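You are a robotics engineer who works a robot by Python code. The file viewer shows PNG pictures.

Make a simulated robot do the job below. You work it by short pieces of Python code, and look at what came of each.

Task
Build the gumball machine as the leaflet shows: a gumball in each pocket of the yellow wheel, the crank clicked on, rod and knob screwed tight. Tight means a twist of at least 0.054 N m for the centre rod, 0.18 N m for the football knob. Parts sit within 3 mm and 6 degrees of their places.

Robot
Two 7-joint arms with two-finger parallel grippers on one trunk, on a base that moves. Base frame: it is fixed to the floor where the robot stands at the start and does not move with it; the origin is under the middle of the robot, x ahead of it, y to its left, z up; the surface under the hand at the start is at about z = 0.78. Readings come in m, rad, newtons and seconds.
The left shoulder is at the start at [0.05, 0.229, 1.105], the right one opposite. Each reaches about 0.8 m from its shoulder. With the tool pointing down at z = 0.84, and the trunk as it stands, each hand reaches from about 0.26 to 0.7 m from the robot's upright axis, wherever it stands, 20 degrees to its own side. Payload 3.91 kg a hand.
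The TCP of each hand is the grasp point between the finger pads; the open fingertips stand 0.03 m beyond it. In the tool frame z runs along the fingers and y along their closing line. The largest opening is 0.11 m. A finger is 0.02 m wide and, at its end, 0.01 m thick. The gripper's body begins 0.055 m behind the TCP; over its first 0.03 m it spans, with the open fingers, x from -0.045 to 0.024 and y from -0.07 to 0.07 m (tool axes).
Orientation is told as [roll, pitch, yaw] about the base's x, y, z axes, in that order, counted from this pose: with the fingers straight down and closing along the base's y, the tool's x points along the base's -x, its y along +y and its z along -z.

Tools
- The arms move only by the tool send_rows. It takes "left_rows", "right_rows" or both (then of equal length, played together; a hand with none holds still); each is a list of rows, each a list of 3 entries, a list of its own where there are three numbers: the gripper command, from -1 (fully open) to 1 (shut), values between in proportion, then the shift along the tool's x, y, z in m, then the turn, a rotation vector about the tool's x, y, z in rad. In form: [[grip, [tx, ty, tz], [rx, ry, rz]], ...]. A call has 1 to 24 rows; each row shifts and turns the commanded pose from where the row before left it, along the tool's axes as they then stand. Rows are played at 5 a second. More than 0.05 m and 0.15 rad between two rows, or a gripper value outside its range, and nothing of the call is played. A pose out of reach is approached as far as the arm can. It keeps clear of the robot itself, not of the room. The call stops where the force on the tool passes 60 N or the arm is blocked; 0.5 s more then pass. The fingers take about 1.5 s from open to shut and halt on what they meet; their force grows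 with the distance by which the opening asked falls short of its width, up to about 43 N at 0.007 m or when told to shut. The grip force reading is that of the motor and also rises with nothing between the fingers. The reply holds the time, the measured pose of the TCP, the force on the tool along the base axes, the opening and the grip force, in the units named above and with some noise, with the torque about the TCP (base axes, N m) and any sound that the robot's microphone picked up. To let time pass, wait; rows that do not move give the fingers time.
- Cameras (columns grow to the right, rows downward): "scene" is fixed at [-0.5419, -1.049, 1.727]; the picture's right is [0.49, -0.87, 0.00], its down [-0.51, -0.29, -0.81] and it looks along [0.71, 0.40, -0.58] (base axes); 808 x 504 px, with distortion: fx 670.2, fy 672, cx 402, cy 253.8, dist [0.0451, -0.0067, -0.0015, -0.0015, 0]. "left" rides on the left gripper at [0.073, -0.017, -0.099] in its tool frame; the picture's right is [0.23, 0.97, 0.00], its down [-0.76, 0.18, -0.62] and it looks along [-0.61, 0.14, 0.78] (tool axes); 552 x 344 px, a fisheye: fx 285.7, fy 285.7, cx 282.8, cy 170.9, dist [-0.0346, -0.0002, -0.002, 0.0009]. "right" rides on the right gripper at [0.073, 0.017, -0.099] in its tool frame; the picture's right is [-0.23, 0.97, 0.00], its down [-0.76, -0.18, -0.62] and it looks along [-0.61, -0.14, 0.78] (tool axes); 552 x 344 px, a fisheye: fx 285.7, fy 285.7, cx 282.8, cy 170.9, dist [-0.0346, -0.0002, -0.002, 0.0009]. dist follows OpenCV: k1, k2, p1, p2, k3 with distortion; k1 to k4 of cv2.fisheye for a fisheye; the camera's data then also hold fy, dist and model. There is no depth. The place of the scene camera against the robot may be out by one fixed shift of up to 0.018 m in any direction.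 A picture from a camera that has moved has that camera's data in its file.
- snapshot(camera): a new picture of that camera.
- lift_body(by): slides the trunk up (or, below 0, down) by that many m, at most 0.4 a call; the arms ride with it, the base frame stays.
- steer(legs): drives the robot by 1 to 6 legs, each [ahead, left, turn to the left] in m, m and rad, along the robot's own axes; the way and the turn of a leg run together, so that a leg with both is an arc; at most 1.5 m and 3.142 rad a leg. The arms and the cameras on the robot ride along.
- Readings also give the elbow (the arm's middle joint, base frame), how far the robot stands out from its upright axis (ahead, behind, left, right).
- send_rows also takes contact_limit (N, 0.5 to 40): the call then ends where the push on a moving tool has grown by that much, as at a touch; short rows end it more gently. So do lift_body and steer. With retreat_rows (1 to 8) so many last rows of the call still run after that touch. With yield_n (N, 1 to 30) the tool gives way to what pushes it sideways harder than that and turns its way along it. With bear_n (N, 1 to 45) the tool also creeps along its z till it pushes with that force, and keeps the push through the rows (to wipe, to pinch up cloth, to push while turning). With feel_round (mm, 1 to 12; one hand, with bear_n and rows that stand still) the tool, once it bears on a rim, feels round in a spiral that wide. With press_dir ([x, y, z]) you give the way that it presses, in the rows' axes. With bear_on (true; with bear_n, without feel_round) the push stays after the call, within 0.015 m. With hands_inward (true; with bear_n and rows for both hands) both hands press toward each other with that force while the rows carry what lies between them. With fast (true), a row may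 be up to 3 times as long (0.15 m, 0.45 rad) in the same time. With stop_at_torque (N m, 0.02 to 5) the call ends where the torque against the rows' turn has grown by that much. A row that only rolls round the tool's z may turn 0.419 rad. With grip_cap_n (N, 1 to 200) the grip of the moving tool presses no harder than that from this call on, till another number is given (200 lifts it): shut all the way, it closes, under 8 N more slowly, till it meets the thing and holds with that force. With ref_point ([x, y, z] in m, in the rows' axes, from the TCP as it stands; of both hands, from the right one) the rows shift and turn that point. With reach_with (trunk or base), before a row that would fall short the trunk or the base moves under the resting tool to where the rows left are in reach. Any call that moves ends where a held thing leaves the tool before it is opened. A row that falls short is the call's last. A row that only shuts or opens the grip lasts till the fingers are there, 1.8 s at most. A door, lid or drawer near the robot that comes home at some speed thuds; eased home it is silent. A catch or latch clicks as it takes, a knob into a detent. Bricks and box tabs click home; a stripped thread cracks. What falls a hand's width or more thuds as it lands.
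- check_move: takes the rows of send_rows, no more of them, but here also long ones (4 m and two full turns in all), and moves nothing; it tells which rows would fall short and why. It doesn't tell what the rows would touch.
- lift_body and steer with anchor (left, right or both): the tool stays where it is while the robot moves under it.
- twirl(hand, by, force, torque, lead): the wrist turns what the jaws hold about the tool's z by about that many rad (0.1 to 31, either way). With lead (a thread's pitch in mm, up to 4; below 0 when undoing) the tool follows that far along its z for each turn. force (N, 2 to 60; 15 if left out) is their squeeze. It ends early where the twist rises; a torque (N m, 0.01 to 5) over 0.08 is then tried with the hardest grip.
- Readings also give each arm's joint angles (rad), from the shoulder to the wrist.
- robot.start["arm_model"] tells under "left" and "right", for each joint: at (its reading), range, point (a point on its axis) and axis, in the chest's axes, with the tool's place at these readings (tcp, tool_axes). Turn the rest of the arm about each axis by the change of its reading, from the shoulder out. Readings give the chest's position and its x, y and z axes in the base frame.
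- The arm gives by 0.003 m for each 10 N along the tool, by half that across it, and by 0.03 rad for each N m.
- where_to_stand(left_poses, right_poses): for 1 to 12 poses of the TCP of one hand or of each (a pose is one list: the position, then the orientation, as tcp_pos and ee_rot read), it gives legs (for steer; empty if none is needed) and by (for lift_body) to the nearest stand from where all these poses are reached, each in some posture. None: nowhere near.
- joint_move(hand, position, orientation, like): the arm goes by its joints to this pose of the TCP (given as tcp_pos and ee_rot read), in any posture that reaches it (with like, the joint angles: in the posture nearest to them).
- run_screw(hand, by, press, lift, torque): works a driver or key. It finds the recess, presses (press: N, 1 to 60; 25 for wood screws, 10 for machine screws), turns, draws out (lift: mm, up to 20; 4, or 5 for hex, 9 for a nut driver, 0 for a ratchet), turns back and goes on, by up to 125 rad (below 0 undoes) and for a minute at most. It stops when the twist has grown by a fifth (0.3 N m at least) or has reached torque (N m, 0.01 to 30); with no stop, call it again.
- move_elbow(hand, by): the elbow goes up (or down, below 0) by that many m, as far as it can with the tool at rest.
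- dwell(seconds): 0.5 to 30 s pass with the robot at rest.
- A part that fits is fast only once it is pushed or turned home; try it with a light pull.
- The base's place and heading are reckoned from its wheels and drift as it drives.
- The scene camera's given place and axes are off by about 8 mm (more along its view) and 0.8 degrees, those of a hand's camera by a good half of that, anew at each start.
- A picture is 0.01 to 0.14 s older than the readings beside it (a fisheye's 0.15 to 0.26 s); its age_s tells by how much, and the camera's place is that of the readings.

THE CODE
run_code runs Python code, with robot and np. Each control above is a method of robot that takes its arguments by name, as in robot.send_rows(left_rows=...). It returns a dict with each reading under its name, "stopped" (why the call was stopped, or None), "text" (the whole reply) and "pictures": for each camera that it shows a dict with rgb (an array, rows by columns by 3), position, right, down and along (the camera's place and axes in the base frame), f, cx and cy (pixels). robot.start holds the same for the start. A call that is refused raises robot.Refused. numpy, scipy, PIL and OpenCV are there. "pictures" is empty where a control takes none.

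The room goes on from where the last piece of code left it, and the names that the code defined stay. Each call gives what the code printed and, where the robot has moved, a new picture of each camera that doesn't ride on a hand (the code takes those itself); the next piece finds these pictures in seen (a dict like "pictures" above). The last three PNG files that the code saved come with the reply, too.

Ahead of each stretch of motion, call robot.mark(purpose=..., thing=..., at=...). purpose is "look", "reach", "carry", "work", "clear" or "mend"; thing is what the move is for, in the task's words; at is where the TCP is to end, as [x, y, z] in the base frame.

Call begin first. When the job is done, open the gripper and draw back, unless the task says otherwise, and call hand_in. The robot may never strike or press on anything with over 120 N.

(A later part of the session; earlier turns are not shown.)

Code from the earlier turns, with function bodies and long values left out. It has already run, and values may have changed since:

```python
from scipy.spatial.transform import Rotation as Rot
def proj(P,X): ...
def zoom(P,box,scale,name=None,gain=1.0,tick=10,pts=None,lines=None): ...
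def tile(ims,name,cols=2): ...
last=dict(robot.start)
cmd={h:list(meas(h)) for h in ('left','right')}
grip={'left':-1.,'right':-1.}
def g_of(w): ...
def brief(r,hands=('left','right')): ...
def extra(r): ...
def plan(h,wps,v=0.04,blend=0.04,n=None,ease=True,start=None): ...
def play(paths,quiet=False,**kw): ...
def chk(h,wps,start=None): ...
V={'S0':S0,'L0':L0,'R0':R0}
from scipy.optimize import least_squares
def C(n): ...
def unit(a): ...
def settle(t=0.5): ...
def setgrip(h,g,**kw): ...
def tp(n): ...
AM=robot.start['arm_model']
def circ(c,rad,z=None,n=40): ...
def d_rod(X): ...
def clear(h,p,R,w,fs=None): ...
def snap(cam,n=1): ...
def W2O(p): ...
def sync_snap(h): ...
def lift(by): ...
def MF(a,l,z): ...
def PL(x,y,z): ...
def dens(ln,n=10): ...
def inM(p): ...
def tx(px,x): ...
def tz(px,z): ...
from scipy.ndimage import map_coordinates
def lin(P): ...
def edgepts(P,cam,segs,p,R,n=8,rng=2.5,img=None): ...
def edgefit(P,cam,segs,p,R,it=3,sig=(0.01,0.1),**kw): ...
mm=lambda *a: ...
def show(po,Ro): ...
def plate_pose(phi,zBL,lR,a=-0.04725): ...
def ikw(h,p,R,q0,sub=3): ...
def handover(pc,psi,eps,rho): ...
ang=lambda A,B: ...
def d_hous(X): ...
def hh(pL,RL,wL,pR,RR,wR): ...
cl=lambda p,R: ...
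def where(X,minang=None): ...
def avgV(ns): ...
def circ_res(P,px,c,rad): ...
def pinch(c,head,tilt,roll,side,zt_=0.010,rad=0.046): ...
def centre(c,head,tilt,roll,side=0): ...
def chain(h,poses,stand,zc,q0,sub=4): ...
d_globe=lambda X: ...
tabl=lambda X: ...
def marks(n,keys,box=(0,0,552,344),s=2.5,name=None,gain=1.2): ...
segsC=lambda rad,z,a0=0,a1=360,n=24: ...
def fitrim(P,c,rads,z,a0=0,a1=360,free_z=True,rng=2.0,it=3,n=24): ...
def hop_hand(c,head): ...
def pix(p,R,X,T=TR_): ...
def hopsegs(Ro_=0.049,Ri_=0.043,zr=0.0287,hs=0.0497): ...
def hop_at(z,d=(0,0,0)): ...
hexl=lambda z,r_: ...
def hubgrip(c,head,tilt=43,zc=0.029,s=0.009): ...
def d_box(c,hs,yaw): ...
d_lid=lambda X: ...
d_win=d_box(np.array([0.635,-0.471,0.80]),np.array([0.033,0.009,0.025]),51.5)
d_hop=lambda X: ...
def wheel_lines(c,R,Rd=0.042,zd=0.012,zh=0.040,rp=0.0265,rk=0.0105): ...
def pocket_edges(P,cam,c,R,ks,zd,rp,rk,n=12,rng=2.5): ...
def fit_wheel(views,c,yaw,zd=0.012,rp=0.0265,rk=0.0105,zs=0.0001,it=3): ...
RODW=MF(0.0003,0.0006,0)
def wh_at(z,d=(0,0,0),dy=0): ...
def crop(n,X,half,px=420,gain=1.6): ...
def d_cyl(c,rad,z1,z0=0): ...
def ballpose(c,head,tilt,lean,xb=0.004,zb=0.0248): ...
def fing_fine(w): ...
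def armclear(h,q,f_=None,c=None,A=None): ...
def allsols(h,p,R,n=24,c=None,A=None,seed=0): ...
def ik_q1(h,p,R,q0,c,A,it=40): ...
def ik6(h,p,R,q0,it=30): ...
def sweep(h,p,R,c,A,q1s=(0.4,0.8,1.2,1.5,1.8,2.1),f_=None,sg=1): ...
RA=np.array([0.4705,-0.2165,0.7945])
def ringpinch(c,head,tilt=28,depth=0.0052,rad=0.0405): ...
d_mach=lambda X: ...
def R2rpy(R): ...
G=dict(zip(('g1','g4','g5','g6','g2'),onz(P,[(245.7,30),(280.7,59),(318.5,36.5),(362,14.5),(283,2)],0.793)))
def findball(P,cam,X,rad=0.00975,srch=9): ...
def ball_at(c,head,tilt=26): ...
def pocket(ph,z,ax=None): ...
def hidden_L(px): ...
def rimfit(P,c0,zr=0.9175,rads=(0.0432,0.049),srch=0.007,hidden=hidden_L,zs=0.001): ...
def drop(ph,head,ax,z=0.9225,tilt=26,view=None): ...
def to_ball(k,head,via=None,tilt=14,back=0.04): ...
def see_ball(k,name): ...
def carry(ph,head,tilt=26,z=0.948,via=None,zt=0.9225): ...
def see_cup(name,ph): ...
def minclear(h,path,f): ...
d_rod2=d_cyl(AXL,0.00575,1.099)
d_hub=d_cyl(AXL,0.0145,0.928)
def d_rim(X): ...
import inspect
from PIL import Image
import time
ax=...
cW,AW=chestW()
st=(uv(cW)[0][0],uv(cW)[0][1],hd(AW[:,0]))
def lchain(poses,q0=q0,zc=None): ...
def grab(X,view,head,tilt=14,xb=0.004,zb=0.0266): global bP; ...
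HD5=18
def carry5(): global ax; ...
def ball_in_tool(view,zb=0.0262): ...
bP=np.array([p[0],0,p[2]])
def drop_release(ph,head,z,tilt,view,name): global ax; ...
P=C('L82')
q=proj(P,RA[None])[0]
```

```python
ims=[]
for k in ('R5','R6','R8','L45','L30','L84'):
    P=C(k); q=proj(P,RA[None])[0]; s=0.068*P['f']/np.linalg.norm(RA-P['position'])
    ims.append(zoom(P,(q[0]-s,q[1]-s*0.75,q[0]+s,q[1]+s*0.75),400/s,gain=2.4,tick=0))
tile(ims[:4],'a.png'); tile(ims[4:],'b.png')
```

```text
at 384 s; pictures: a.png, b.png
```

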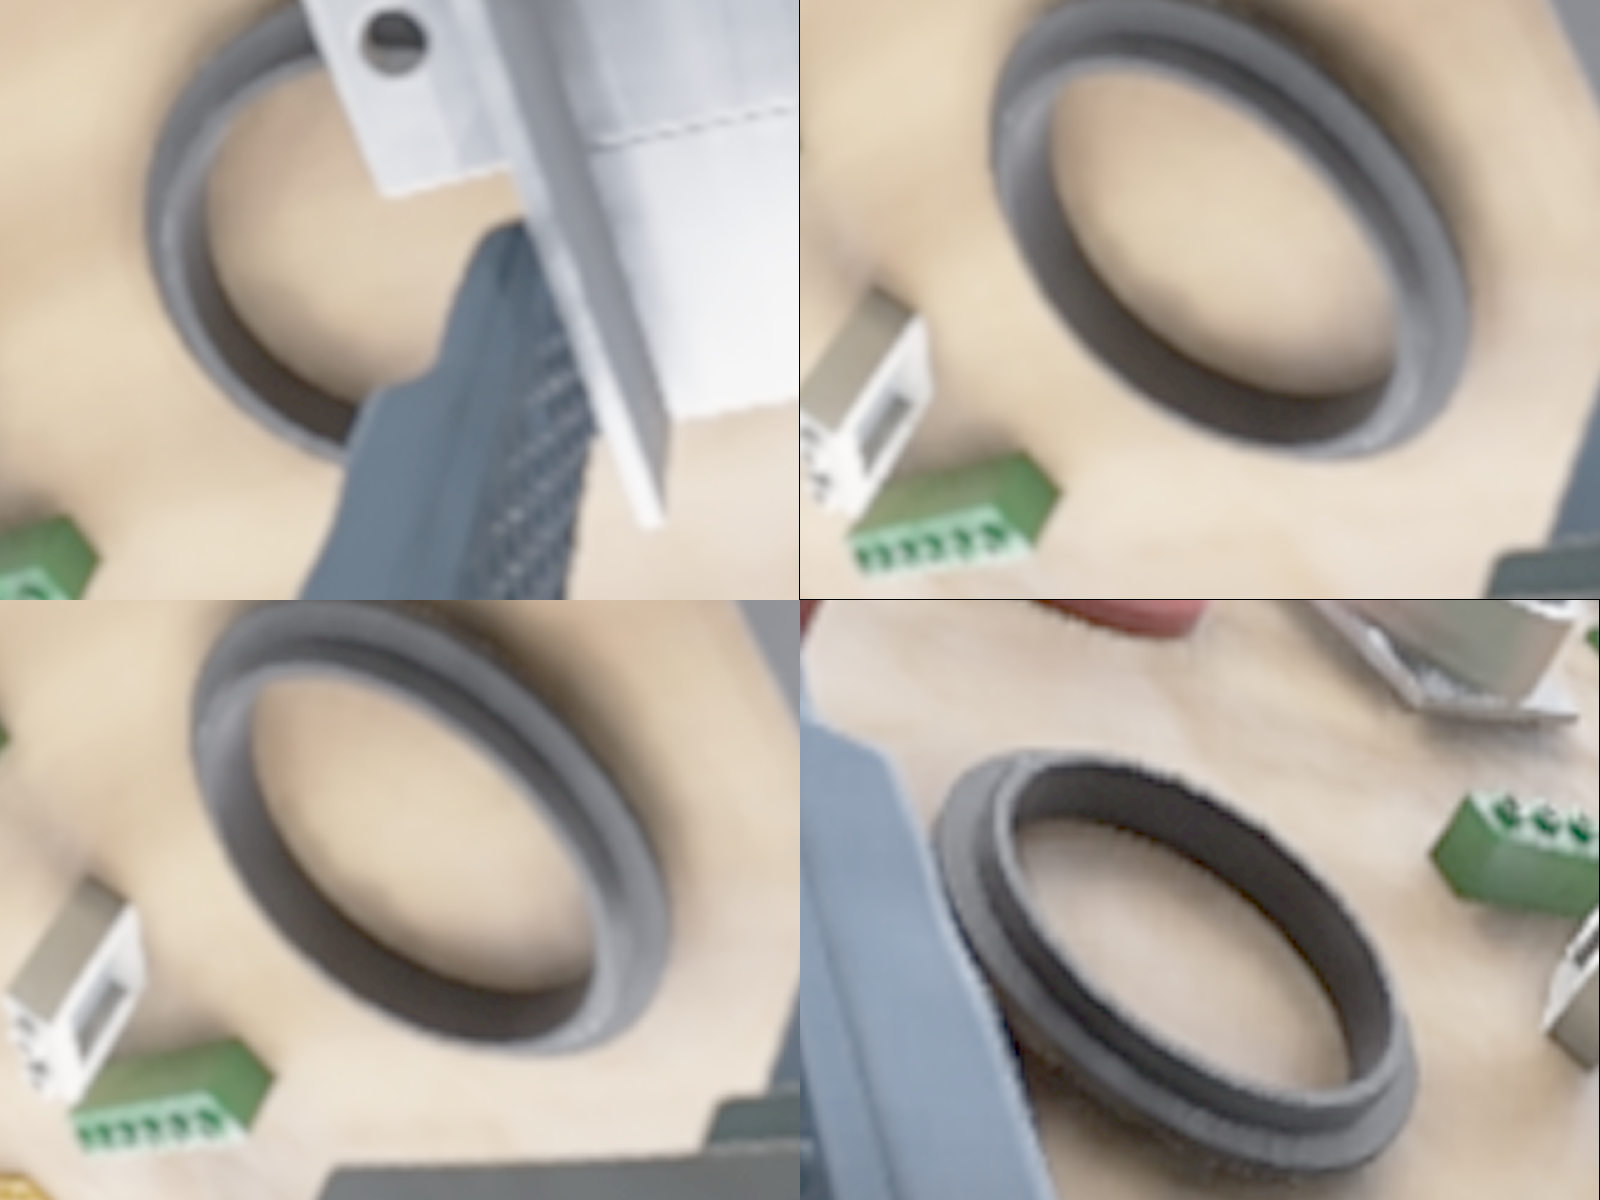

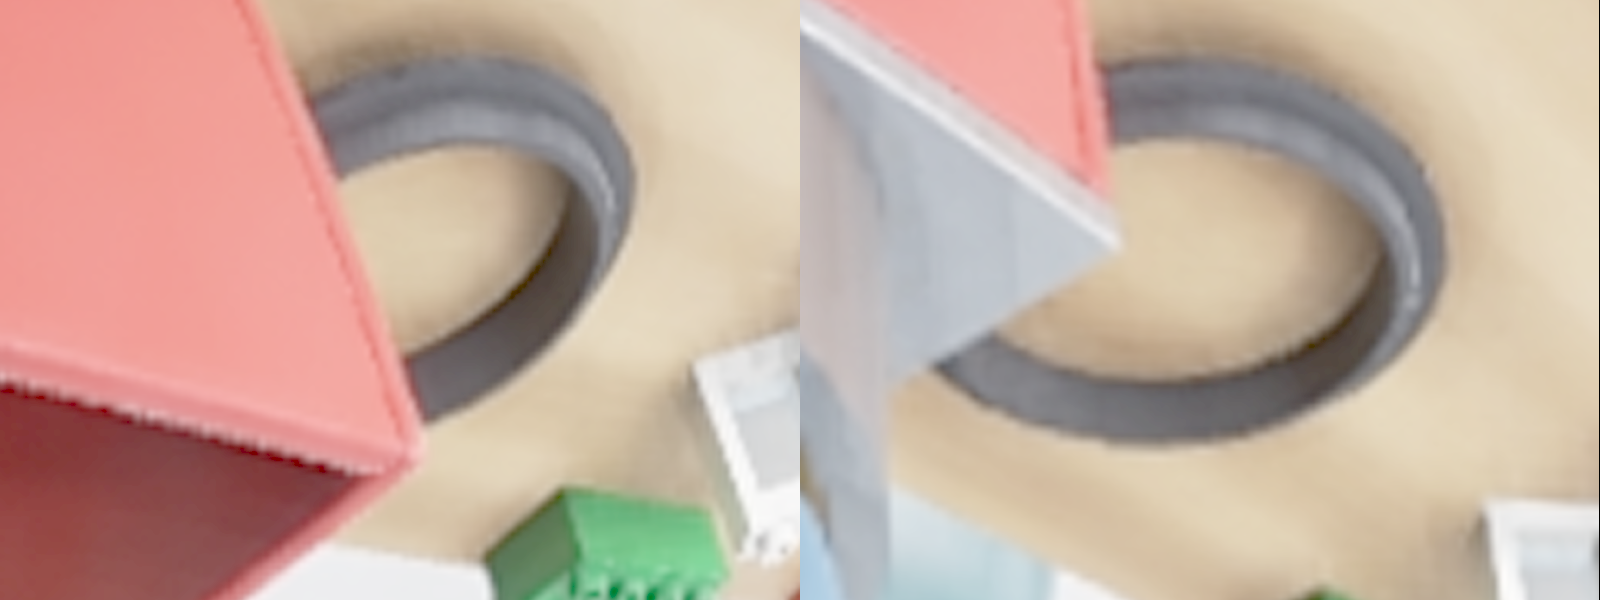

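```python
HR=62
pr,Rr=ringpinch(RA,HR); print(pr)
AXR=np.array([RODW[0],RODW[1],0]); print(AXR)
wait=ringpinch(np.array([0.525,-0.365,0.95]),HR)
wr=[(pr-0.035*Rr[:,2]+[0,0,0.012],Rr),(pr,Rr),(pr+[0,0,0.05],Rr),wait,ringpinch(np.array([0.545,-0.2,1.13]),HR),ringpinch(AXR+[0,0,1.125],HR),ringpinch(AXR+[0,0,0.9255],HR)]
chk('right',wr)
qr=np.array(last['right_joint angles'])
for o in chain('right',wr,st,cW[2],qr): print(np.round(o[0],2),round(o[1],1),round(o[2],2))
print('rod',minclear('right',[(ringpinch(AXR+[0,0,z],HR)+(g_of(0.012),)) for z in (1.12,1.05,1.0,0.9255)],d_rod))
clear('right',pr,Rr,0.014,{'lid':d_lid,'mach':d_mach,'tab':tabl})
clear('right',*wait,0.003,{'lid':d_lid,'globe':d_globe,'win':d_win})
for hdg,tilt,xb in ((61,29,0.001),(56,31,-0.001),(56,31,0.002)):
    bP_=bP.copy(); bP=np.array([xb,0,0.0264]); p1,R1=ball_at(pocket(-88.7,0.933),hdg,tilt); bP=bP_
    w=[(p1,R1,g_of(0.026))]
    print(hdg,[minclear('left',w,f)[0] for f in (d_rod2,d_hub,d_rim)],hh(p1,R1,0.02,*wait,0.003))
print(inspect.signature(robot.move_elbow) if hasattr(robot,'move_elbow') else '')
```

```text
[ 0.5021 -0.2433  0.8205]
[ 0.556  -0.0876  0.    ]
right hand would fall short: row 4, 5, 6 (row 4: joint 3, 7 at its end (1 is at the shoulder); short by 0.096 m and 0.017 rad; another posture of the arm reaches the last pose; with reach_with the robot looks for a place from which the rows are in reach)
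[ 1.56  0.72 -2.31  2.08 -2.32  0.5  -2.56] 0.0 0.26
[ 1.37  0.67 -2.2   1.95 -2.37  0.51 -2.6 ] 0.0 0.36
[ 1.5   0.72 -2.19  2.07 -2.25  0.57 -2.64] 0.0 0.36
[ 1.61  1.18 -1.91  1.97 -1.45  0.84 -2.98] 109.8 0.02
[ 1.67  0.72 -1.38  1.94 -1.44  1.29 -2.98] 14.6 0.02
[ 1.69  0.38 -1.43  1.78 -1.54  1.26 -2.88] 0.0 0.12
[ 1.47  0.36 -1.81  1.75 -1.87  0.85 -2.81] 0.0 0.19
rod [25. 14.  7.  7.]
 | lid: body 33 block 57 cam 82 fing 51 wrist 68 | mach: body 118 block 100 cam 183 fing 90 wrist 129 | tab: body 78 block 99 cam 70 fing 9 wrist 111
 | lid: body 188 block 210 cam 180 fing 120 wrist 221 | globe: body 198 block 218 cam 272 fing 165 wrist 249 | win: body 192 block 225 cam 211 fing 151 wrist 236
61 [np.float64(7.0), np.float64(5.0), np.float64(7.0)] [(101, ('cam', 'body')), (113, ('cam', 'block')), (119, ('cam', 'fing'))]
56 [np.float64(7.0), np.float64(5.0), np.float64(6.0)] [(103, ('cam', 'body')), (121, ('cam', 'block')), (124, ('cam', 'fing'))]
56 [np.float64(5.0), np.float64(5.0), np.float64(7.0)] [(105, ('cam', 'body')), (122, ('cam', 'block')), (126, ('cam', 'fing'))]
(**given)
at 384 s; pictures: scene
```

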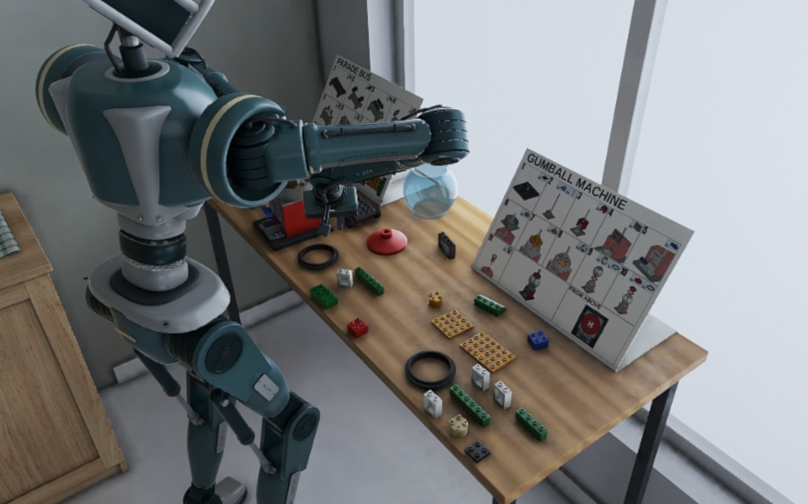

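```python
for HR,HW,HP,T in ((48,30,35,28),(48,20,25,29)):
    pr,Rr=ringpinch(RA,HR,T)
    wait=ringpinch(np.array([0.545,-0.36,0.95]),HW,T)
    wr=[(pr-0.035*Rr[:,2]+[0,0,0.012],Rr),(pr,Rr),(pr+[0,0,0.05],Rr),wait,ringpinch(np.array([0.555,-0.2,1.13]),HP,T),ringpinch(AXR+[0,0,1.125],HP,T),ringpinch(AXR+[0,0,0.9255],HP,T)]
    chk('right',wr)
    for o in chain('right',wr,st,cW[2],qr): print(np.round(o[0],2),round(o[1],1),round(o[2],2))
    clear('right',*wr[-1],0.012,{'rod':d_rod,'hub':d_hub})
    print(hh(p1,R1,0.02,*wait,0.003))
print(AM['right']['range'])
```

```text
right hand would fall short: row 7 (row 7: the arm would meet the other arm; short by 0.123 m and 0.0 rad; the last pose is in reach with the trunk moved by -0.15 m; with reach_with the robot looks for a place from which the rows are in reach)
[ 1.36  0.82 -2.11  2.17 -2.52  0.74 -2.3 ] 0.0 0.34
[ 1.16  0.77 -1.98  2.02 -2.56  0.73 -2.37] 0.0 0.3
[ 1.25  0.82 -1.93  2.15 -2.44  0.82 -2.42] 0.0 0.37
[ 1.56  1.21 -1.86  2.13 -1.93  0.86 -2.73] 0.0 0.28
[ 1.88  0.74 -1.59  2.07 -1.58  1.24 -2.46] 0.0 0.44
[ 1.89  0.37 -1.61  1.92 -1.65  1.23 -2.23] 0.0 0.59
[ 1.53  0.33 -1.89  1.9  -2.17  1.   -2.04] 0.0 0.61
 | rod: body 7 block 17 cam 74 fing 13 wrist 28 | hub: body 72 block 84 cam 110 fing 12 wrist 117
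[(93, ('cam', 'body')), (123, ('wrist', 'body')), (132, ('cam', 'block'))]
right hand would fall short: row 7 (row 7: the arm would meet the other arm; short by 0.156 m and 0.0 rad; the last pose is in reach with the trunk moved by -0.2 m; with reach_with the robot looks for a place from which the rows are in reach)
[ 1.34  0.84 -2.09  2.17 -2.55  0.73 -2.31] 0.0 0.31
[ 1.14  0.78 -1.96  2.02 -2.59  0.72 -2.38] 0.0 0.28
[ 1.23  0.83 -1.92  2.15 -2.47  0.81 -2.42] 0.0 0.36
[ 1.47  1.23 -1.78  2.2  -2.1   0.93 -2.45] 0.0 0.32
[ 1.84  0.73 -1.54  2.13 -1.69  1.33 -2.21] 0.0 0.38
[ 1.87  0.35 -1.58  1.97 -1.73  1.33 -1.99] 0.0 0.55
[ 1.52  0.3  -1.89  1.94 -2.26  1.12 -1.8 ] 0.0 0.57
 | rod: body 8 block 16 cam 76 fing 13 wrist 30 | hub: body 72 block 83 cam 109 fing 11 wrist 117
[(90, ('cam', 'body')), (117, ('wrist', 'body')), (126, ('cam', 'wrist'))]
[[-1.15192, 2.96706], [-0.40143, 2.56563], [-2.56563, 2.56563], [0.03491, 2.51327], [-2.86234, 2.86234], [-2.00713, 2.00713], [-3.00197, 3.00197]]
at 384 s; pictures: scene
```

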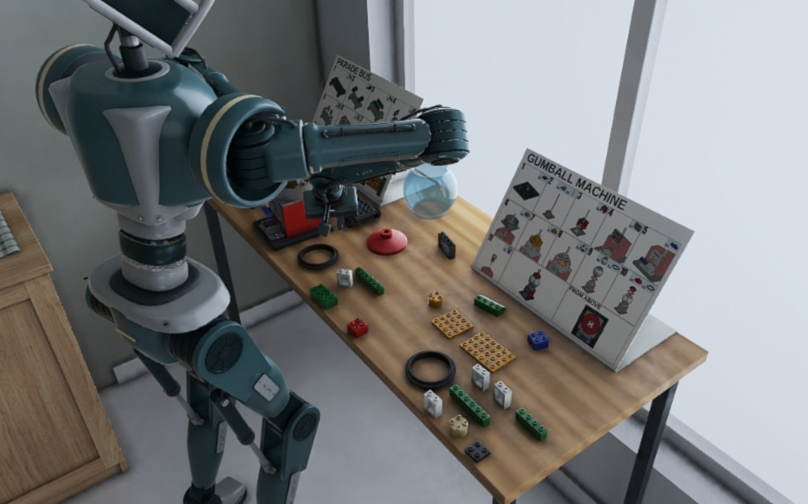

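```python
HR,TRG=48,30
pr,Rr=ringpinch(RA,HR,TRG)
l0,R0_=cmd['left']; pg,Rg=ballpose(G['g3'],30,10,0,xb=0.001,zb=0.0266)
wl=[(l0-0.04*R0_[:,2]+[0,0,0.008],R0_,g_of(0.027)),ball_at(pocket(151.3,0.99)+0.045*unit(150),15,27)+(g_of(0.03),),(pg-0.085*Rg[:,2]+0.04*unit(-115)+[0,0,0.015],Rg,g_of(0.033)),(pg-0.04*Rg[:,2],Rg,g_of(0.033))]
pa=plan('left',wl,v=0.042,blend=0.04); print(len(pa),minclear('left',pa,d_rod2),minclear('left',pa,d_mach))
sync_snap('right') if False else None
cmd['right'][0]=tp('R71')[0]
pb=plan('right',[(pr-0.030*Rr[:,2]+[0,0,0.010],Rr,g_of(0.018))],n=8)
pb=[(cmd['right'][0],cmd['right'][1],grip['right'])]*(len(pa)-len(pb))+pb
print([hh(a[0],a[1],0.03,b[0],b[1],0.02)[0][0] for a,b in zip(pa,pb)])
chk('left',wl)
```

```text
15 [ 16.  27.  37.  40.  55.  85. 114. 145. 180. 215. 245. 276. 303. 319. 326.] [ 23.  54.  62.  58.  62.  83. 112. 138. 162. 192. 215. 240. 258. 268. 274.]
[63, 89, 132, 165, 195, 226, 260, 295, 332, 368, 405, 441, 469, 483, 490]
every row is in reach
at 384 s; pictures: scene
```

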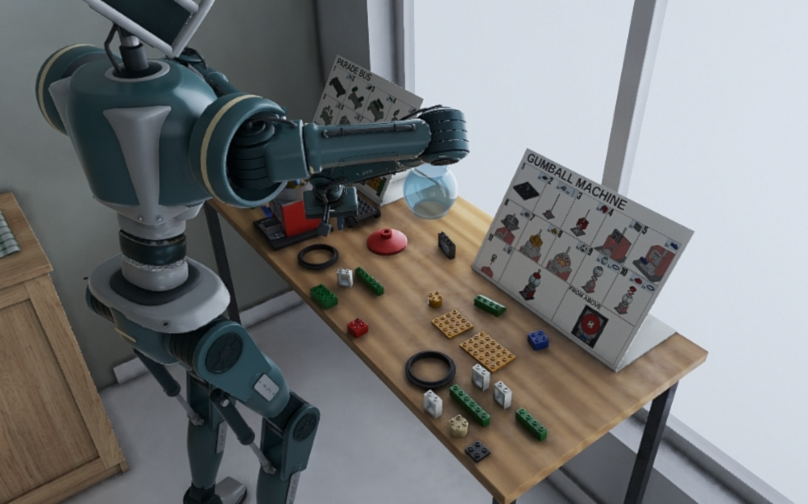

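```python
robot.mark(purpose='reach',thing='gumball and black ring',at=W2O(pg))
r=play({'left':pa,'right':pb},quiet=True); settle(); brief(last,['left','right'])
X,I=see_ball('g3','L92'); I.save('b.png')
V['R72']=snap('right',8); P=C('R72'); q=proj(P,RA[None])[0]
zoom(P,(q[0]-110,max(0,q[1]-80),q[0]+110,q[1]+80),6,'a.png',gain=2.0,lines=[proj(P,circ(RA,0.0393)),proj(P,circ(RA,0.0393,z=0.780)),proj(P,circ(RA,0.0497,z=0.788))])
```

```text
t=388.0 stop=None
 left p=[0.6465 0.3245 0.859 ] rpy=[ -0.1 -10.1  29.2] F=[0.3, 0.6, -0.4] T=[0.01, -0.01, -0.01] open=0.0326 gf=0.0 q=[ 1.38  1.23 -1.93  1.44  1.41 -0.92  0.94]
 right p=[ 0.4829 -0.266   0.8557] rpy=[  0.2 -30.2  47. ] F=[-0.6, 0.1, -0.1] T=[-0.01, -0.02, 0.02] open=0.0183 gf=0.0 q=[ 1.35  0.83 -2.12  2.15 -2.6   0.69 -2.26]
g3 [282.  102.1] 34 shift [ 0.7 -0.5  0. ] dia 21.0
at 388 s; pictures: scene, b.png, a.png
```

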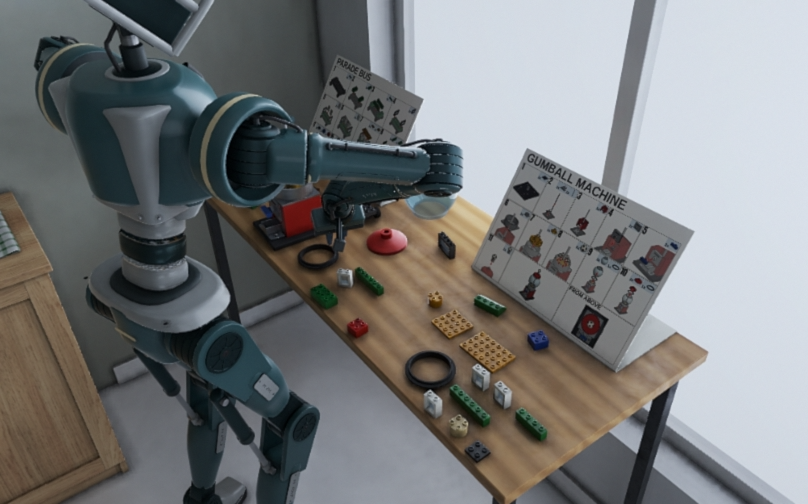

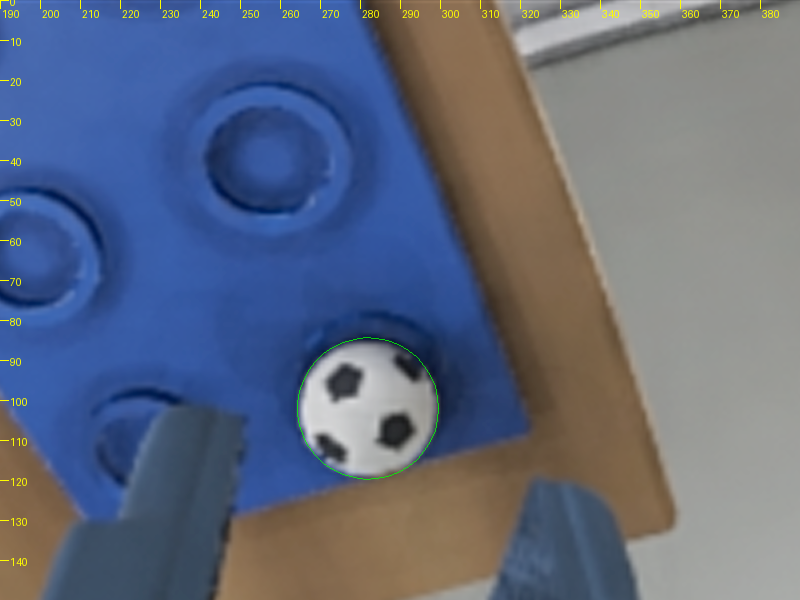

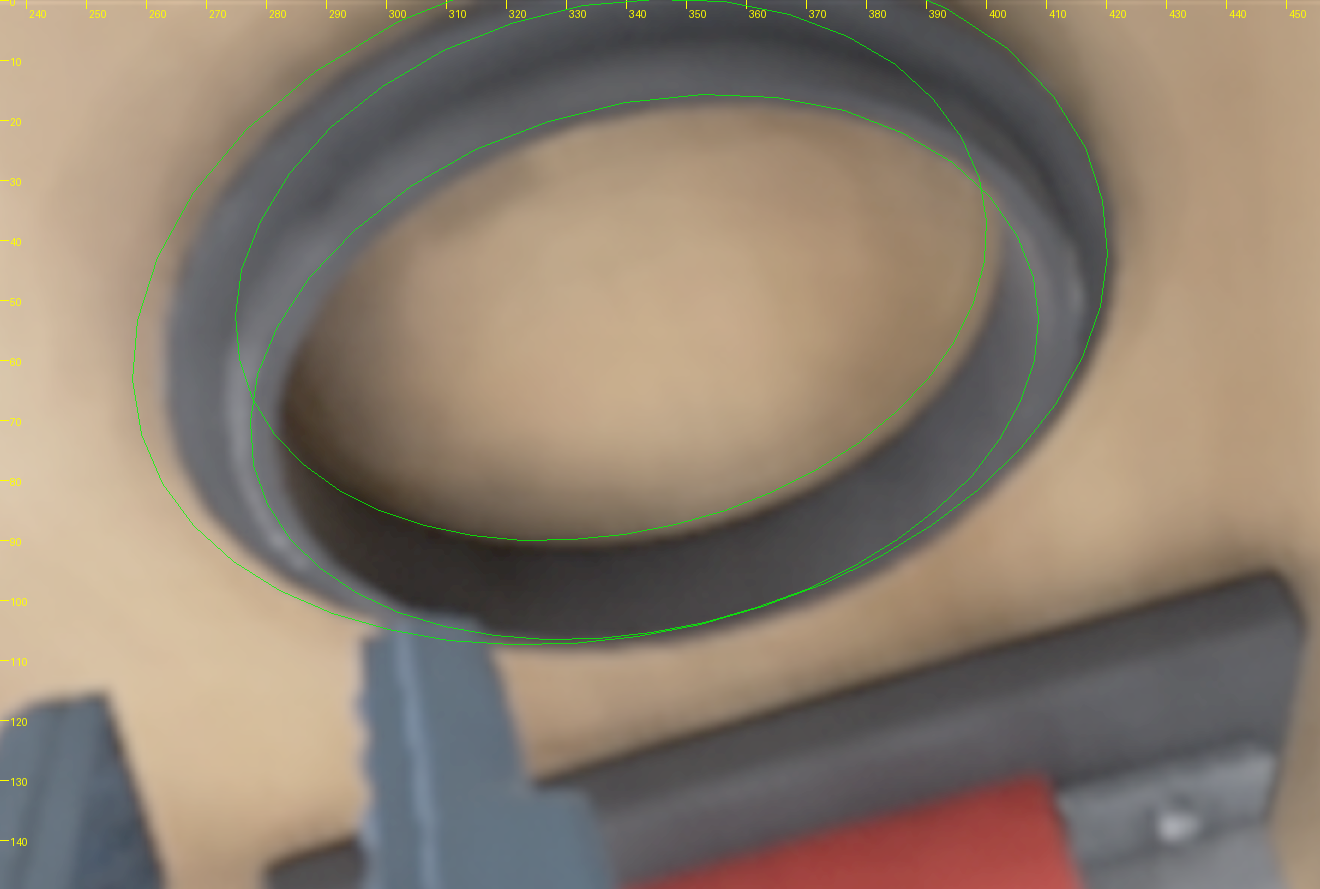

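```python
def holepts(P,c,n=60,rmax=0.047):
    # boundary of the bright hole, searched from its middle outward in the picture
    g=P['rgb'].astype(float).mean(2); q0=proj(P,np.array([[c[0],c[1],0.787]]))[0]; out=[]
    for t in np.linspace(0,2*np.pi,n,endpoint=False):
        e=proj(P,np.array([[c[0]+rmax*np.cos(t),c[1]+rmax*np.sin(t),0.787]]))[0]; L=np.linalg.norm(e-q0); s=np.arange(0.3*L,L,0.25); xy=q0+np.outer(s/L,e-q0)
        rb=P['rgb'].astype(float); v=map_coordinates(rb[...,0]-0.7*rb[...,2],[xy[:,1],xy[:,0]],order=1,mode='nearest')
        v=map_coordinates(g,[xy[:,1],xy[:,0]],order=1,mode='nearest'); dv=np.convolve(np.diff(v),np.ones(5)/5,'same'); k=np.argmin(dv)
        if dv[k]<-2.0 and xy[k,1]>2: out.append((xy[k]+xy[k+1])/2)
    return np.array(out)
def ringfit(P,c,Rin=None,zt=None):
    Q=holepts(P,c)
    def f(x):
        R_=x[2] if Rin is None else Rin; z_=x[3] if zt is None else zt
        return np.r_[np.maximum(circ_res(P,Q,np.r_[x[:2],z_],R_),circ_res(P,Q,np.r_[x[:2],0.780],R_)),(x[2]-0.039)*10,(x[3]-0.794)*10]
    s=least_squares(f,[c[0],c[1],0.039,0.794],x_scale=0.001,loss='soft_l1',f_scale=0.4); return s.x,len(Q),np.median(abs(s.fun)),Q
for k in ('R72','R71','R8','L45','L82'):
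    x,n,e,Q=ringfit(C(k),RA); print(k,np.round(x,4),n,round(e,2))
P=C('R72'); x,n,e,Q=ringfit(P,RA); c=np.r_[x[:2],x[3]]; q=proj(P,c[None])[0]
zoom(P,(q[0]-110,max(0,q[1]-80),q[0]+110,q[1]+80),6,'a.png',gain=2.0,pts=Q,lines=[proj(P,circ(c,x[2])),proj(P,circ(c,x[2]+0.0028)),proj(P,circ(c,x[2],z=0.780)),proj(P,circ(c,0.0485,z=0.788))])
```

```text
R72 [ 0.4702 -0.2189  0.0432  0.8035] 44 0.61
R71 [ 0.4652 -0.2197  0.0436  0.8102] 34 0.74
R8 [ 0.4678 -0.2061  0.0449  0.8055] 55 1.88
L45 [ 0.4667 -0.2122  0.0428  0.7984] 60 0.46
L82 [ 0.4729 -0.2133  0.0435  0.8047] 50 0.47
at 388 s; pictures: a.png
```

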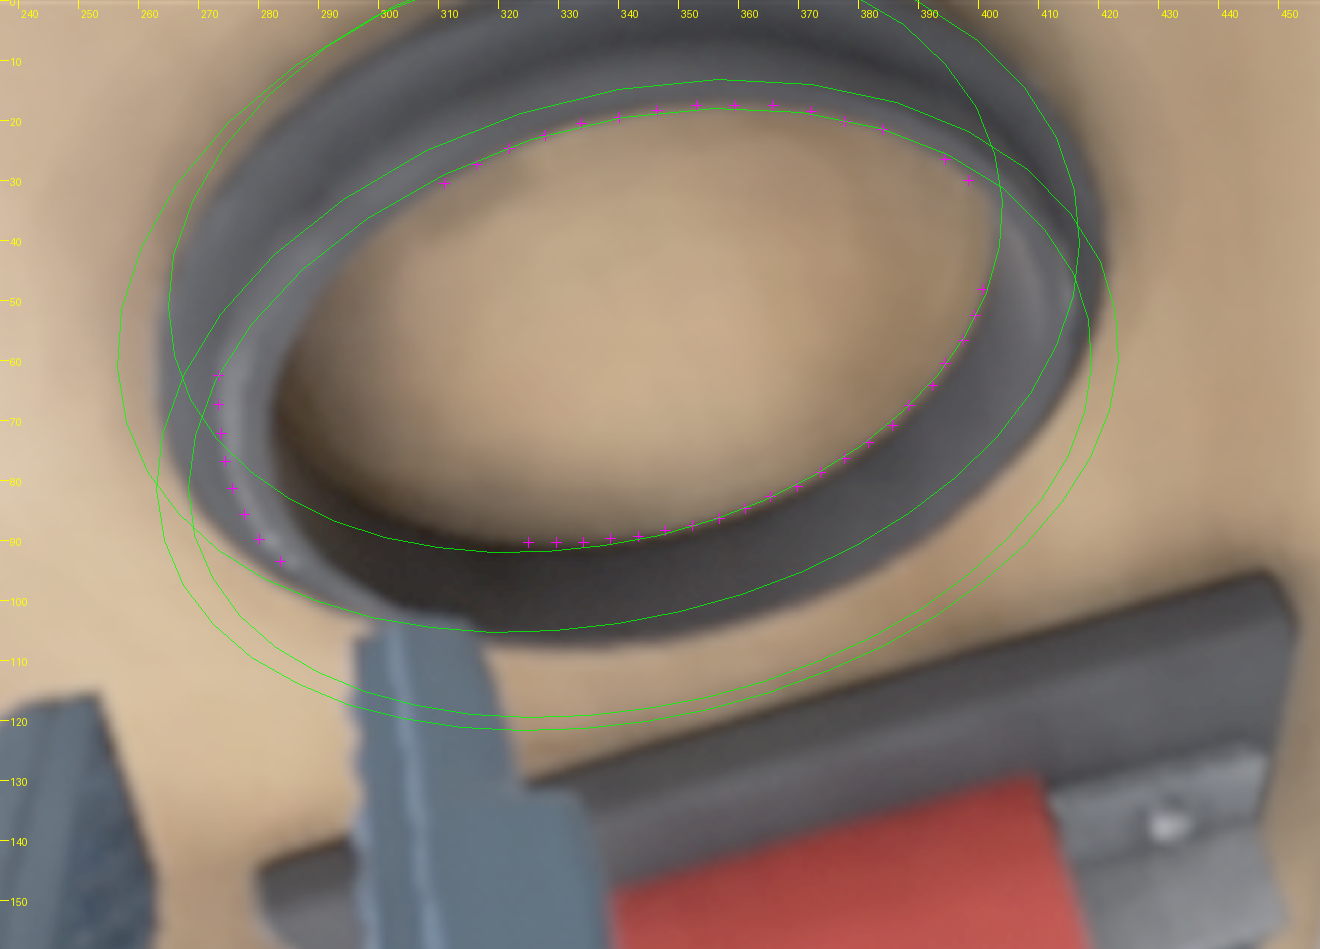

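```python
TI=np.array([(311,30.3),(322,24.5),(340,19.5),(358,17.5),(382,21.5),(398,30),(291,49),(283.5,62),(282,72),(284.5,83),(291,93),(300,100)])
BI=np.array([(325,90.3),(343,89.3),(364,82.7),(384,70.7),(397.5,56.5),(401,48),(310,88.7)])
TO=np.array([(330,108.3),(350,106.3),(375,98.5),(395,87)])
FL=np.array([(263,58),(264.5,45),(266,76),(274,29),(290,13),(421.5,42),(416,20)])
def f(x): return np.r_[circ_res(P,TI,np.r_[x[:2],x[3]],x[2]),circ_res(P,BI,np.r_[x[:2],0.780],x[2]),circ_res(P,TO,np.r_[x[:2],x[3]],x[4]),circ_res(P,FL,np.r_[x[:2],x[6]],x[5])]
s=least_squares(f,[RA[0],RA[1],0.039,0.794,0.042,0.049,0.787],x_scale=0.001,loss='soft_l1',f_scale=0.5); x=s.x; print(np.round(x,4),np.round(s.fun,1))
c=np.r_[x[:2],x[3]]; q=proj(P,c[None])[0]
zoom(P,(q[0]-110,max(0,q[1]-80),q[0]+110,q[1]+80),6,'a.png',gain=2.0,lines=[proj(P,circ(c,x[2])),proj(P,circ(c,x[4])),proj(P,circ(c,x[2],z=0.780)),proj(P,circ(c,x[5],z=x[6]))])
```

```text
[ 0.4698 -0.2143  0.0389  0.7943  0.041   0.0495  0.7863] [ 0.5  0.7 -0.  -0.  -0.5 -0.4 -0.4  0.1 -0.1 -0.5 -0.   0.8  0.3  0.2 -1.4 -1.6  0.1  0.1  1.3  0.4 -0.3 -0.6  0.5 -1.   0.3 -0.9 -0.1  0.1  0.3  0.5]
at 388 s; pictures: a.png
```

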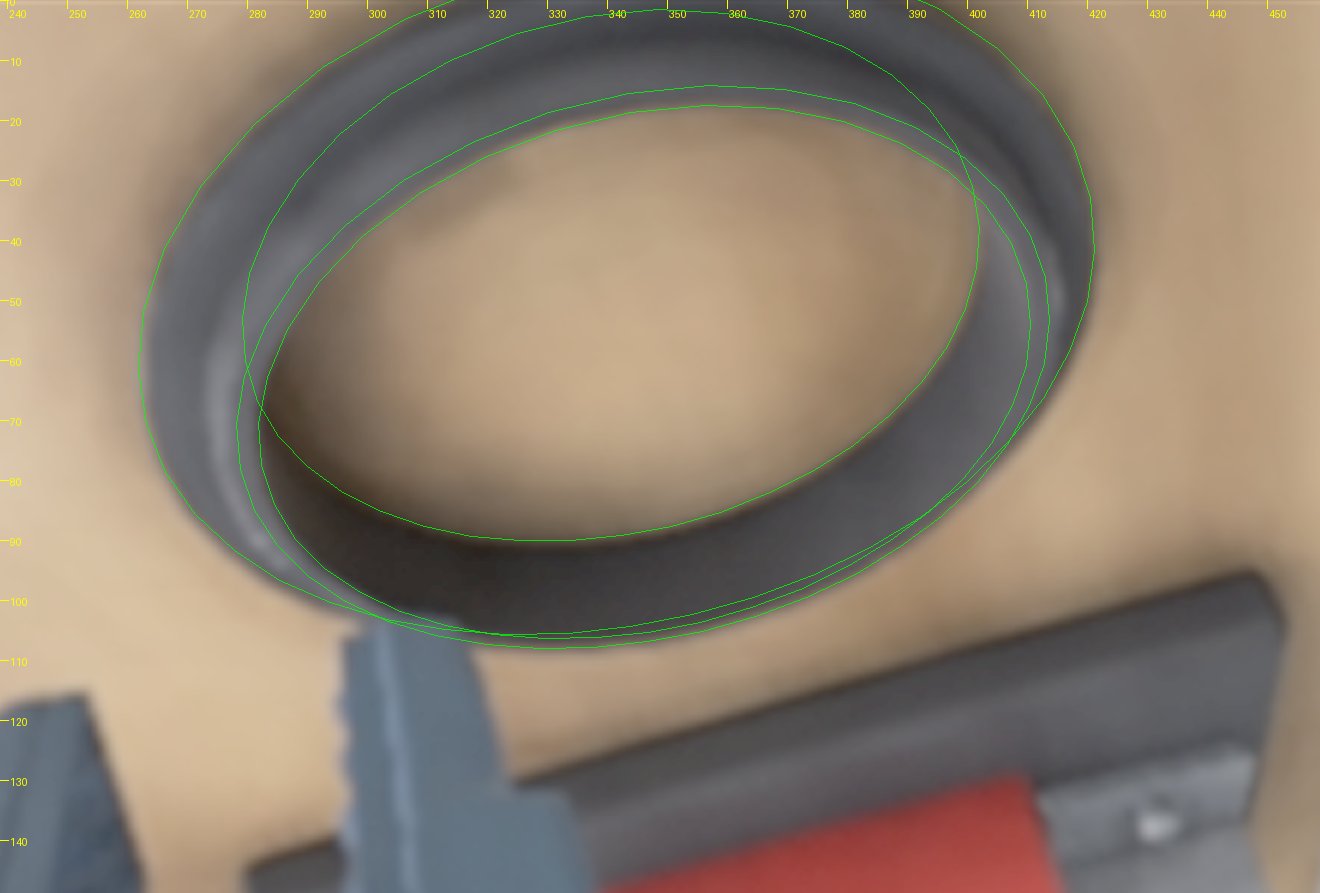

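```python
RA=np.array([0.4698,-0.2143,0.7943])
a,b=tp('L92'); cmd['left'][0]=a
pg,Rg=ballpose(X,30,10,0,xb=0.001,zb=0.0266); d0=(pg-a)@Rg[:,2]
pl=[(pg-d*Rg[:,2],Rg,g_of(0.030)) for d in (d0*0.72,d0*0.38,d0*0.14,d0*0.03,0)]
a,b=tp('R72'); cmd['right'][0]=a
print(np.round(np.degrees(Rot.from_matrix(b@cmd['right'][1].T).as_rotvec()),2))
pr,Rr=ringpinch(RA,HR,TRG,depth=0.0050,rad=0.0408); e0=a-pr
pb=[(pr+e0*[s_**1.5,s_**1.5,s_],Rr,g_of(0.014)) for s_ in (0.72,0.38,0.14,0.03,0)]
robot.mark(purpose='reach',thing='gumball and black ring',at=W2O(pr))
r=play({'left':pl,'right':pb},quiet=True); brief(r,['left','right'])
V['Lg']=snap('left',4); a,b=tp('Lg'); print('ball',np.round(b.T@(X-a)*1000,1)); p=ball_in_tool('Lg')
V['R73']=snap('right',8); P=C('R73'); a,b=tp('R73'); print('right err',np.round((a-pr)*1000,1))
c=RA; q=proj(P,c[None])[0]
fing=[proj(P,a+np.array([[0.01,s*w,0.0],[0.01,s*w,0.03],[-0.01,s*w,0.03]])@b.T) for s in (-1,1) for w in (0.007,0.017)]
zoom(P,(q[0]-125,max(0,q[1]-85),q[0]+115,q[1]+85),6,'a.png',gain=2.0,lines=[proj(P,circ(c,0.0389)),proj(P,circ(c,0.0389,z=0.780)),proj(P,circ(c,0.0495,z=0.7865))]+fing)
```

```text
[ 0.31 -0.01  0.28]
t=389.4 stop=None
 left p=[0.6559 0.3294 0.8186] rpy=[ -0.1 -10.   29.3] F=[0.4, 0.0, 0.0] T=[0.02, 0.0, 0.02] open=0.0297 gf=0.1 q=[ 1.29  1.14 -1.93  1.3   1.45 -0.83  0.89]
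 right p=[ 0.4928 -0.2533  0.8208] rpy=[  0.2 -30.2  47. ] F=[0.1, 0.3, 0.1] T=[0.01, -0.01, -0.01] open=0.0134 gf=0.0 q=[ 1.21  0.76 -2.05  2.03 -2.64  0.68 -2.28]
ball [ 0.8 -0.3 25.6]
px [284.5 131.1] 35 tool [ 0.9  0.3 26.2] by size [ 0.5  0.4 27. ]
right err [0.6 1.4 0. ]
at 389 s; pictures: scene, a.png
```

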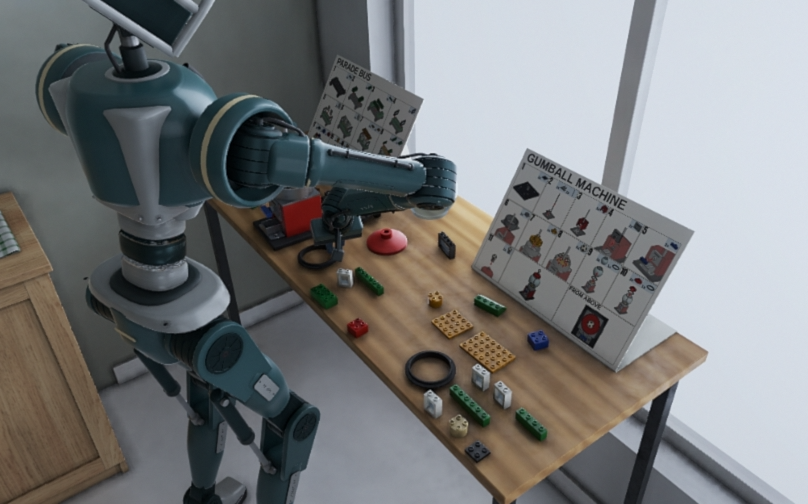

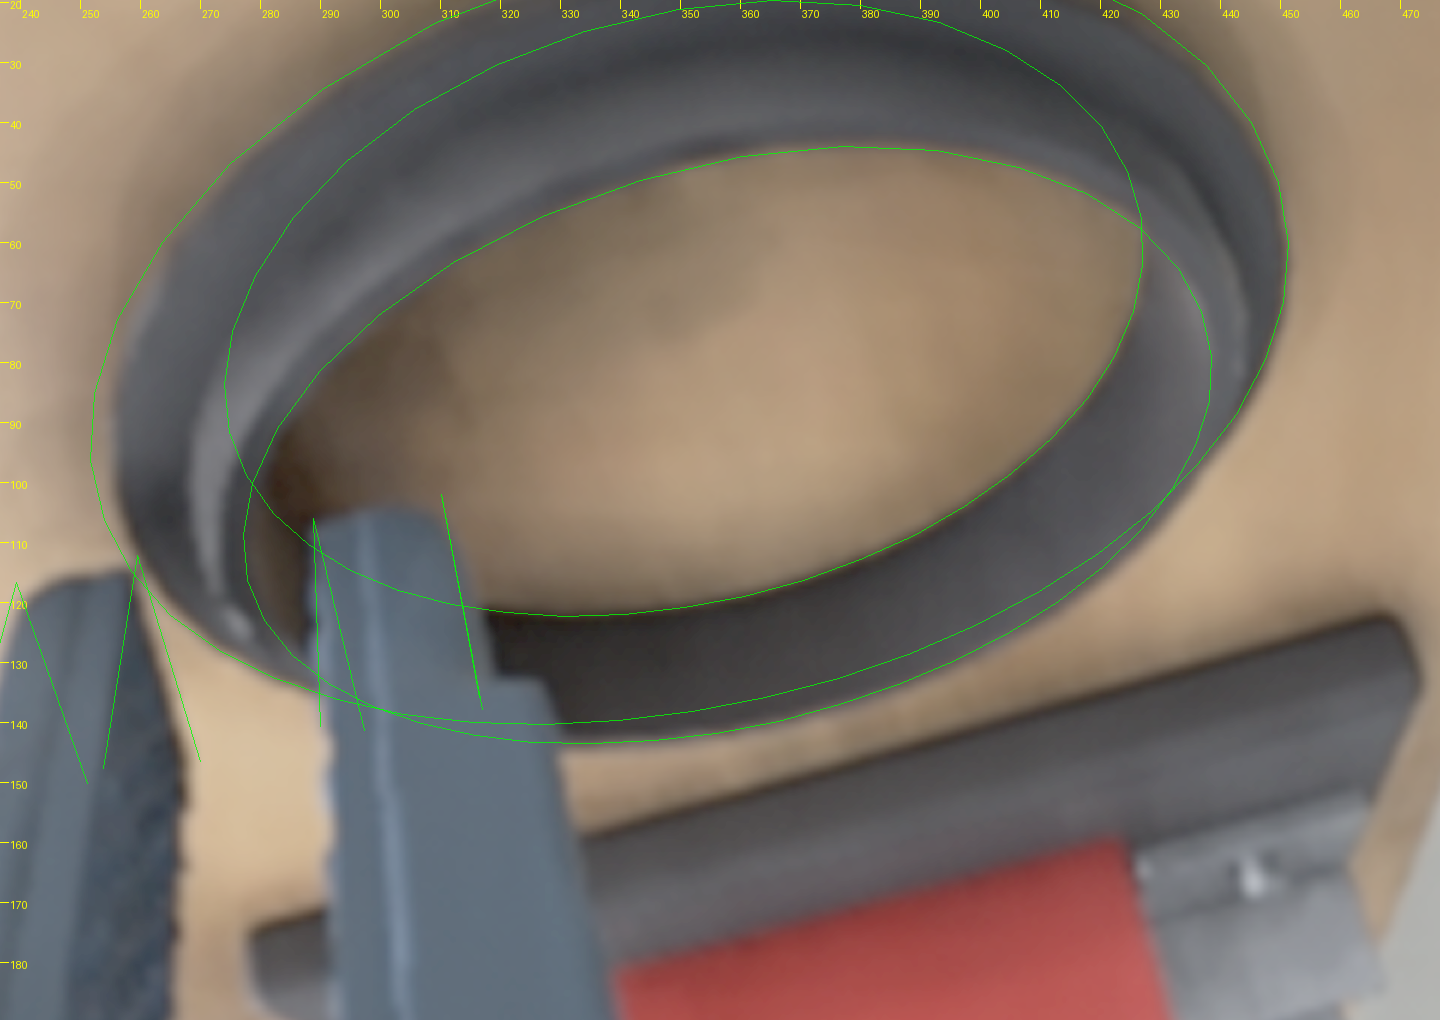

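```python
r=play({'left':[(cmd['left'][0],cmd['left'][1],1)],'right':[(cmd['right'][0],cmd['right'][1],1)]},quiet=True); brief(r,['left','right'])
V['Lg']=snap('left',4); p=ball_in_tool('Lg'); bP=np.array([p[0],0,p[2]])
V['R74']=snap('right',8); P=C('R74'); a,b=tp('R74'); print('right err',np.round((a-pr)*1000,1))
c=RA; q=proj(P,c[None])[0]
zoom(P,(q[0]-125,max(0,q[1]-85),q[0]+115,q[1]+85),6,'a.png',gain=2.0,lines=[proj(P,circ(c,0.0389)),proj(P,circ(c,0.0389,z=0.780)),proj(P,circ(c,0.049,z=0.7865))])
```

```text
t=390.8 stop=None
 left p=[0.6559 0.3294 0.8186] rpy=[ -0.1 -10.   29.3] F=[-0.2, 0.0, 0.5] T=[-0.03, 0.01, -0.01] open=0.0185 gf=11.2 q=[ 1.29  1.14 -1.93  1.3   1.45 -0.83  0.89]
 right p=[ 0.4928 -0.2533  0.8208] rpy=[  0.1 -30.2  47. ] F=[0.4, -0.2, -0.2] T=[-0.02, -0.01, -0.02] open=0.0019 gf=42.7 q=[ 1.21  0.76 -2.05  2.03 -2.64  0.68 -2.28]
px [284.3 132.1] 35 tool [ 0.4  0.4 26.2] by size [ 0.2  0.4 26.5]
right err [0.6 1.4 0.1]
at 391 s; pictures: scene, a.png
```

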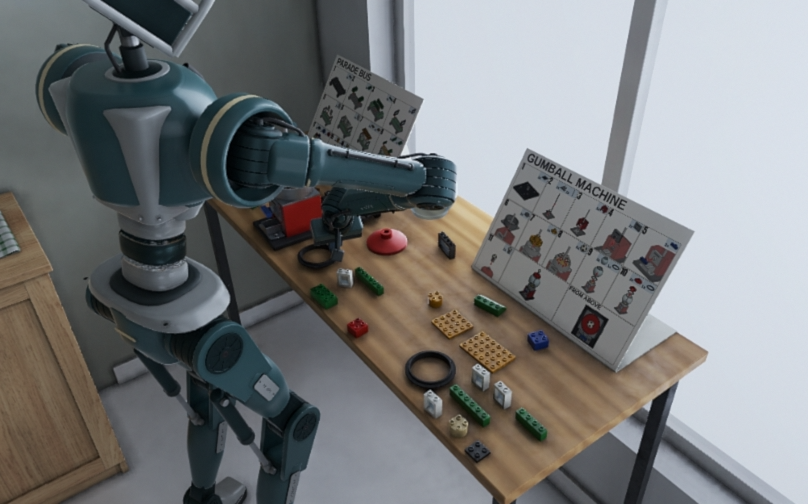

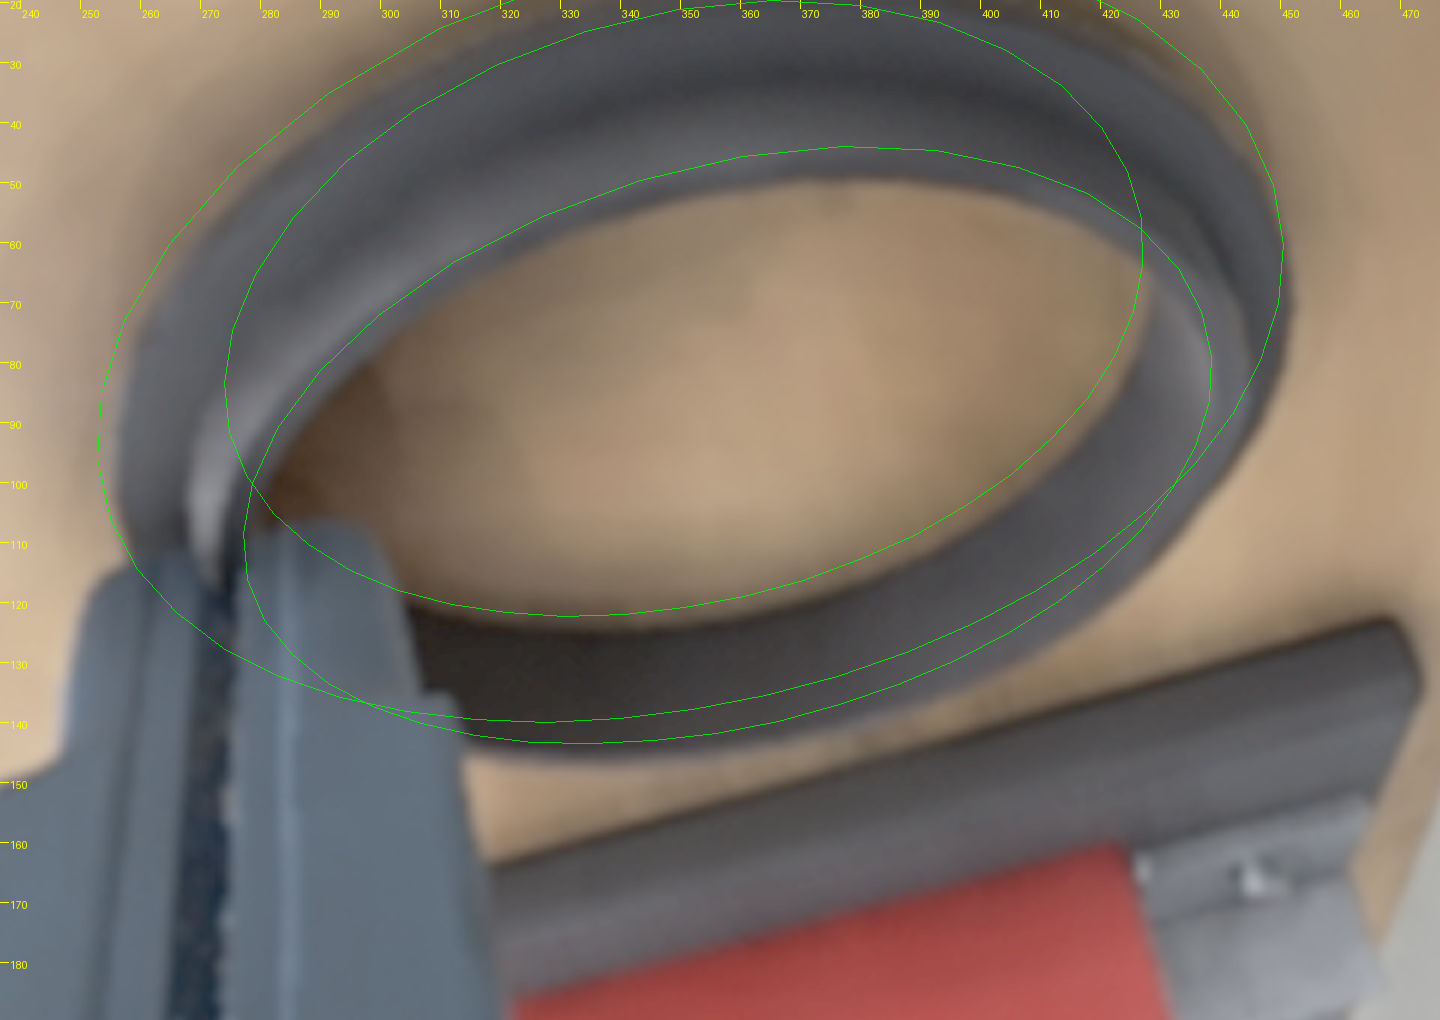

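```python
l0,R0_=cmd['left']
pa=plan('left',[(l0+[0,0,0.05],R0_,1)],n=4)
pb=plan('right',[(cmd['right'][0]+[0,0,0.035],cmd['right'][1],1)],n=4)
robot.mark(purpose='carry',thing='gumball and black ring',at=W2O(ball_at(pocket(-88.7,0.933),58,30)[0]))
r=play({'left':pa,'right':pb},quiet=True); brief(r,['left','right'])
V['R75']=snap('right',8); P=C('R75'); a,b=tp('R75'); a0,b0=tp('R74')
c=RA+(a-a0); q=proj(P,c[None])[0]
zoom(P,(q[0]-125,max(0,q[1]-85),q[0]+115,q[1]+85),6,'a.png',gain=2.0,lines=[proj(P,circ(c,0.0389)),proj(P,circ(c,0.0389,z=c[2]-0.0143)),proj(P,circ(c,0.049,z=c[2]-0.0078))])
```

```text
t=392.1 stop=None
 left p=[0.656  0.3282 0.8699] rpy=[ -0.1 -10.   29.3] F=[-0.3, -0.4, 0.8] T=[-0.02, 0.01, 0.0] open=0.0185 gf=11.1 q=[ 1.41  1.22 -1.92  1.41  1.44 -0.95  0.9 ]
 right p=[ 0.4931 -0.2525  0.8553] rpy=[  0.2 -30.2  47. ] F=[-0.1, 0.1, -0.9] T=[-0.02, 0.01, 0.02] open=0.0019 gf=43.0 q=[ 1.3   0.8  -2.05  2.12 -2.55  0.72 -2.31]
at 392 s; pictures: scene, a.png
```

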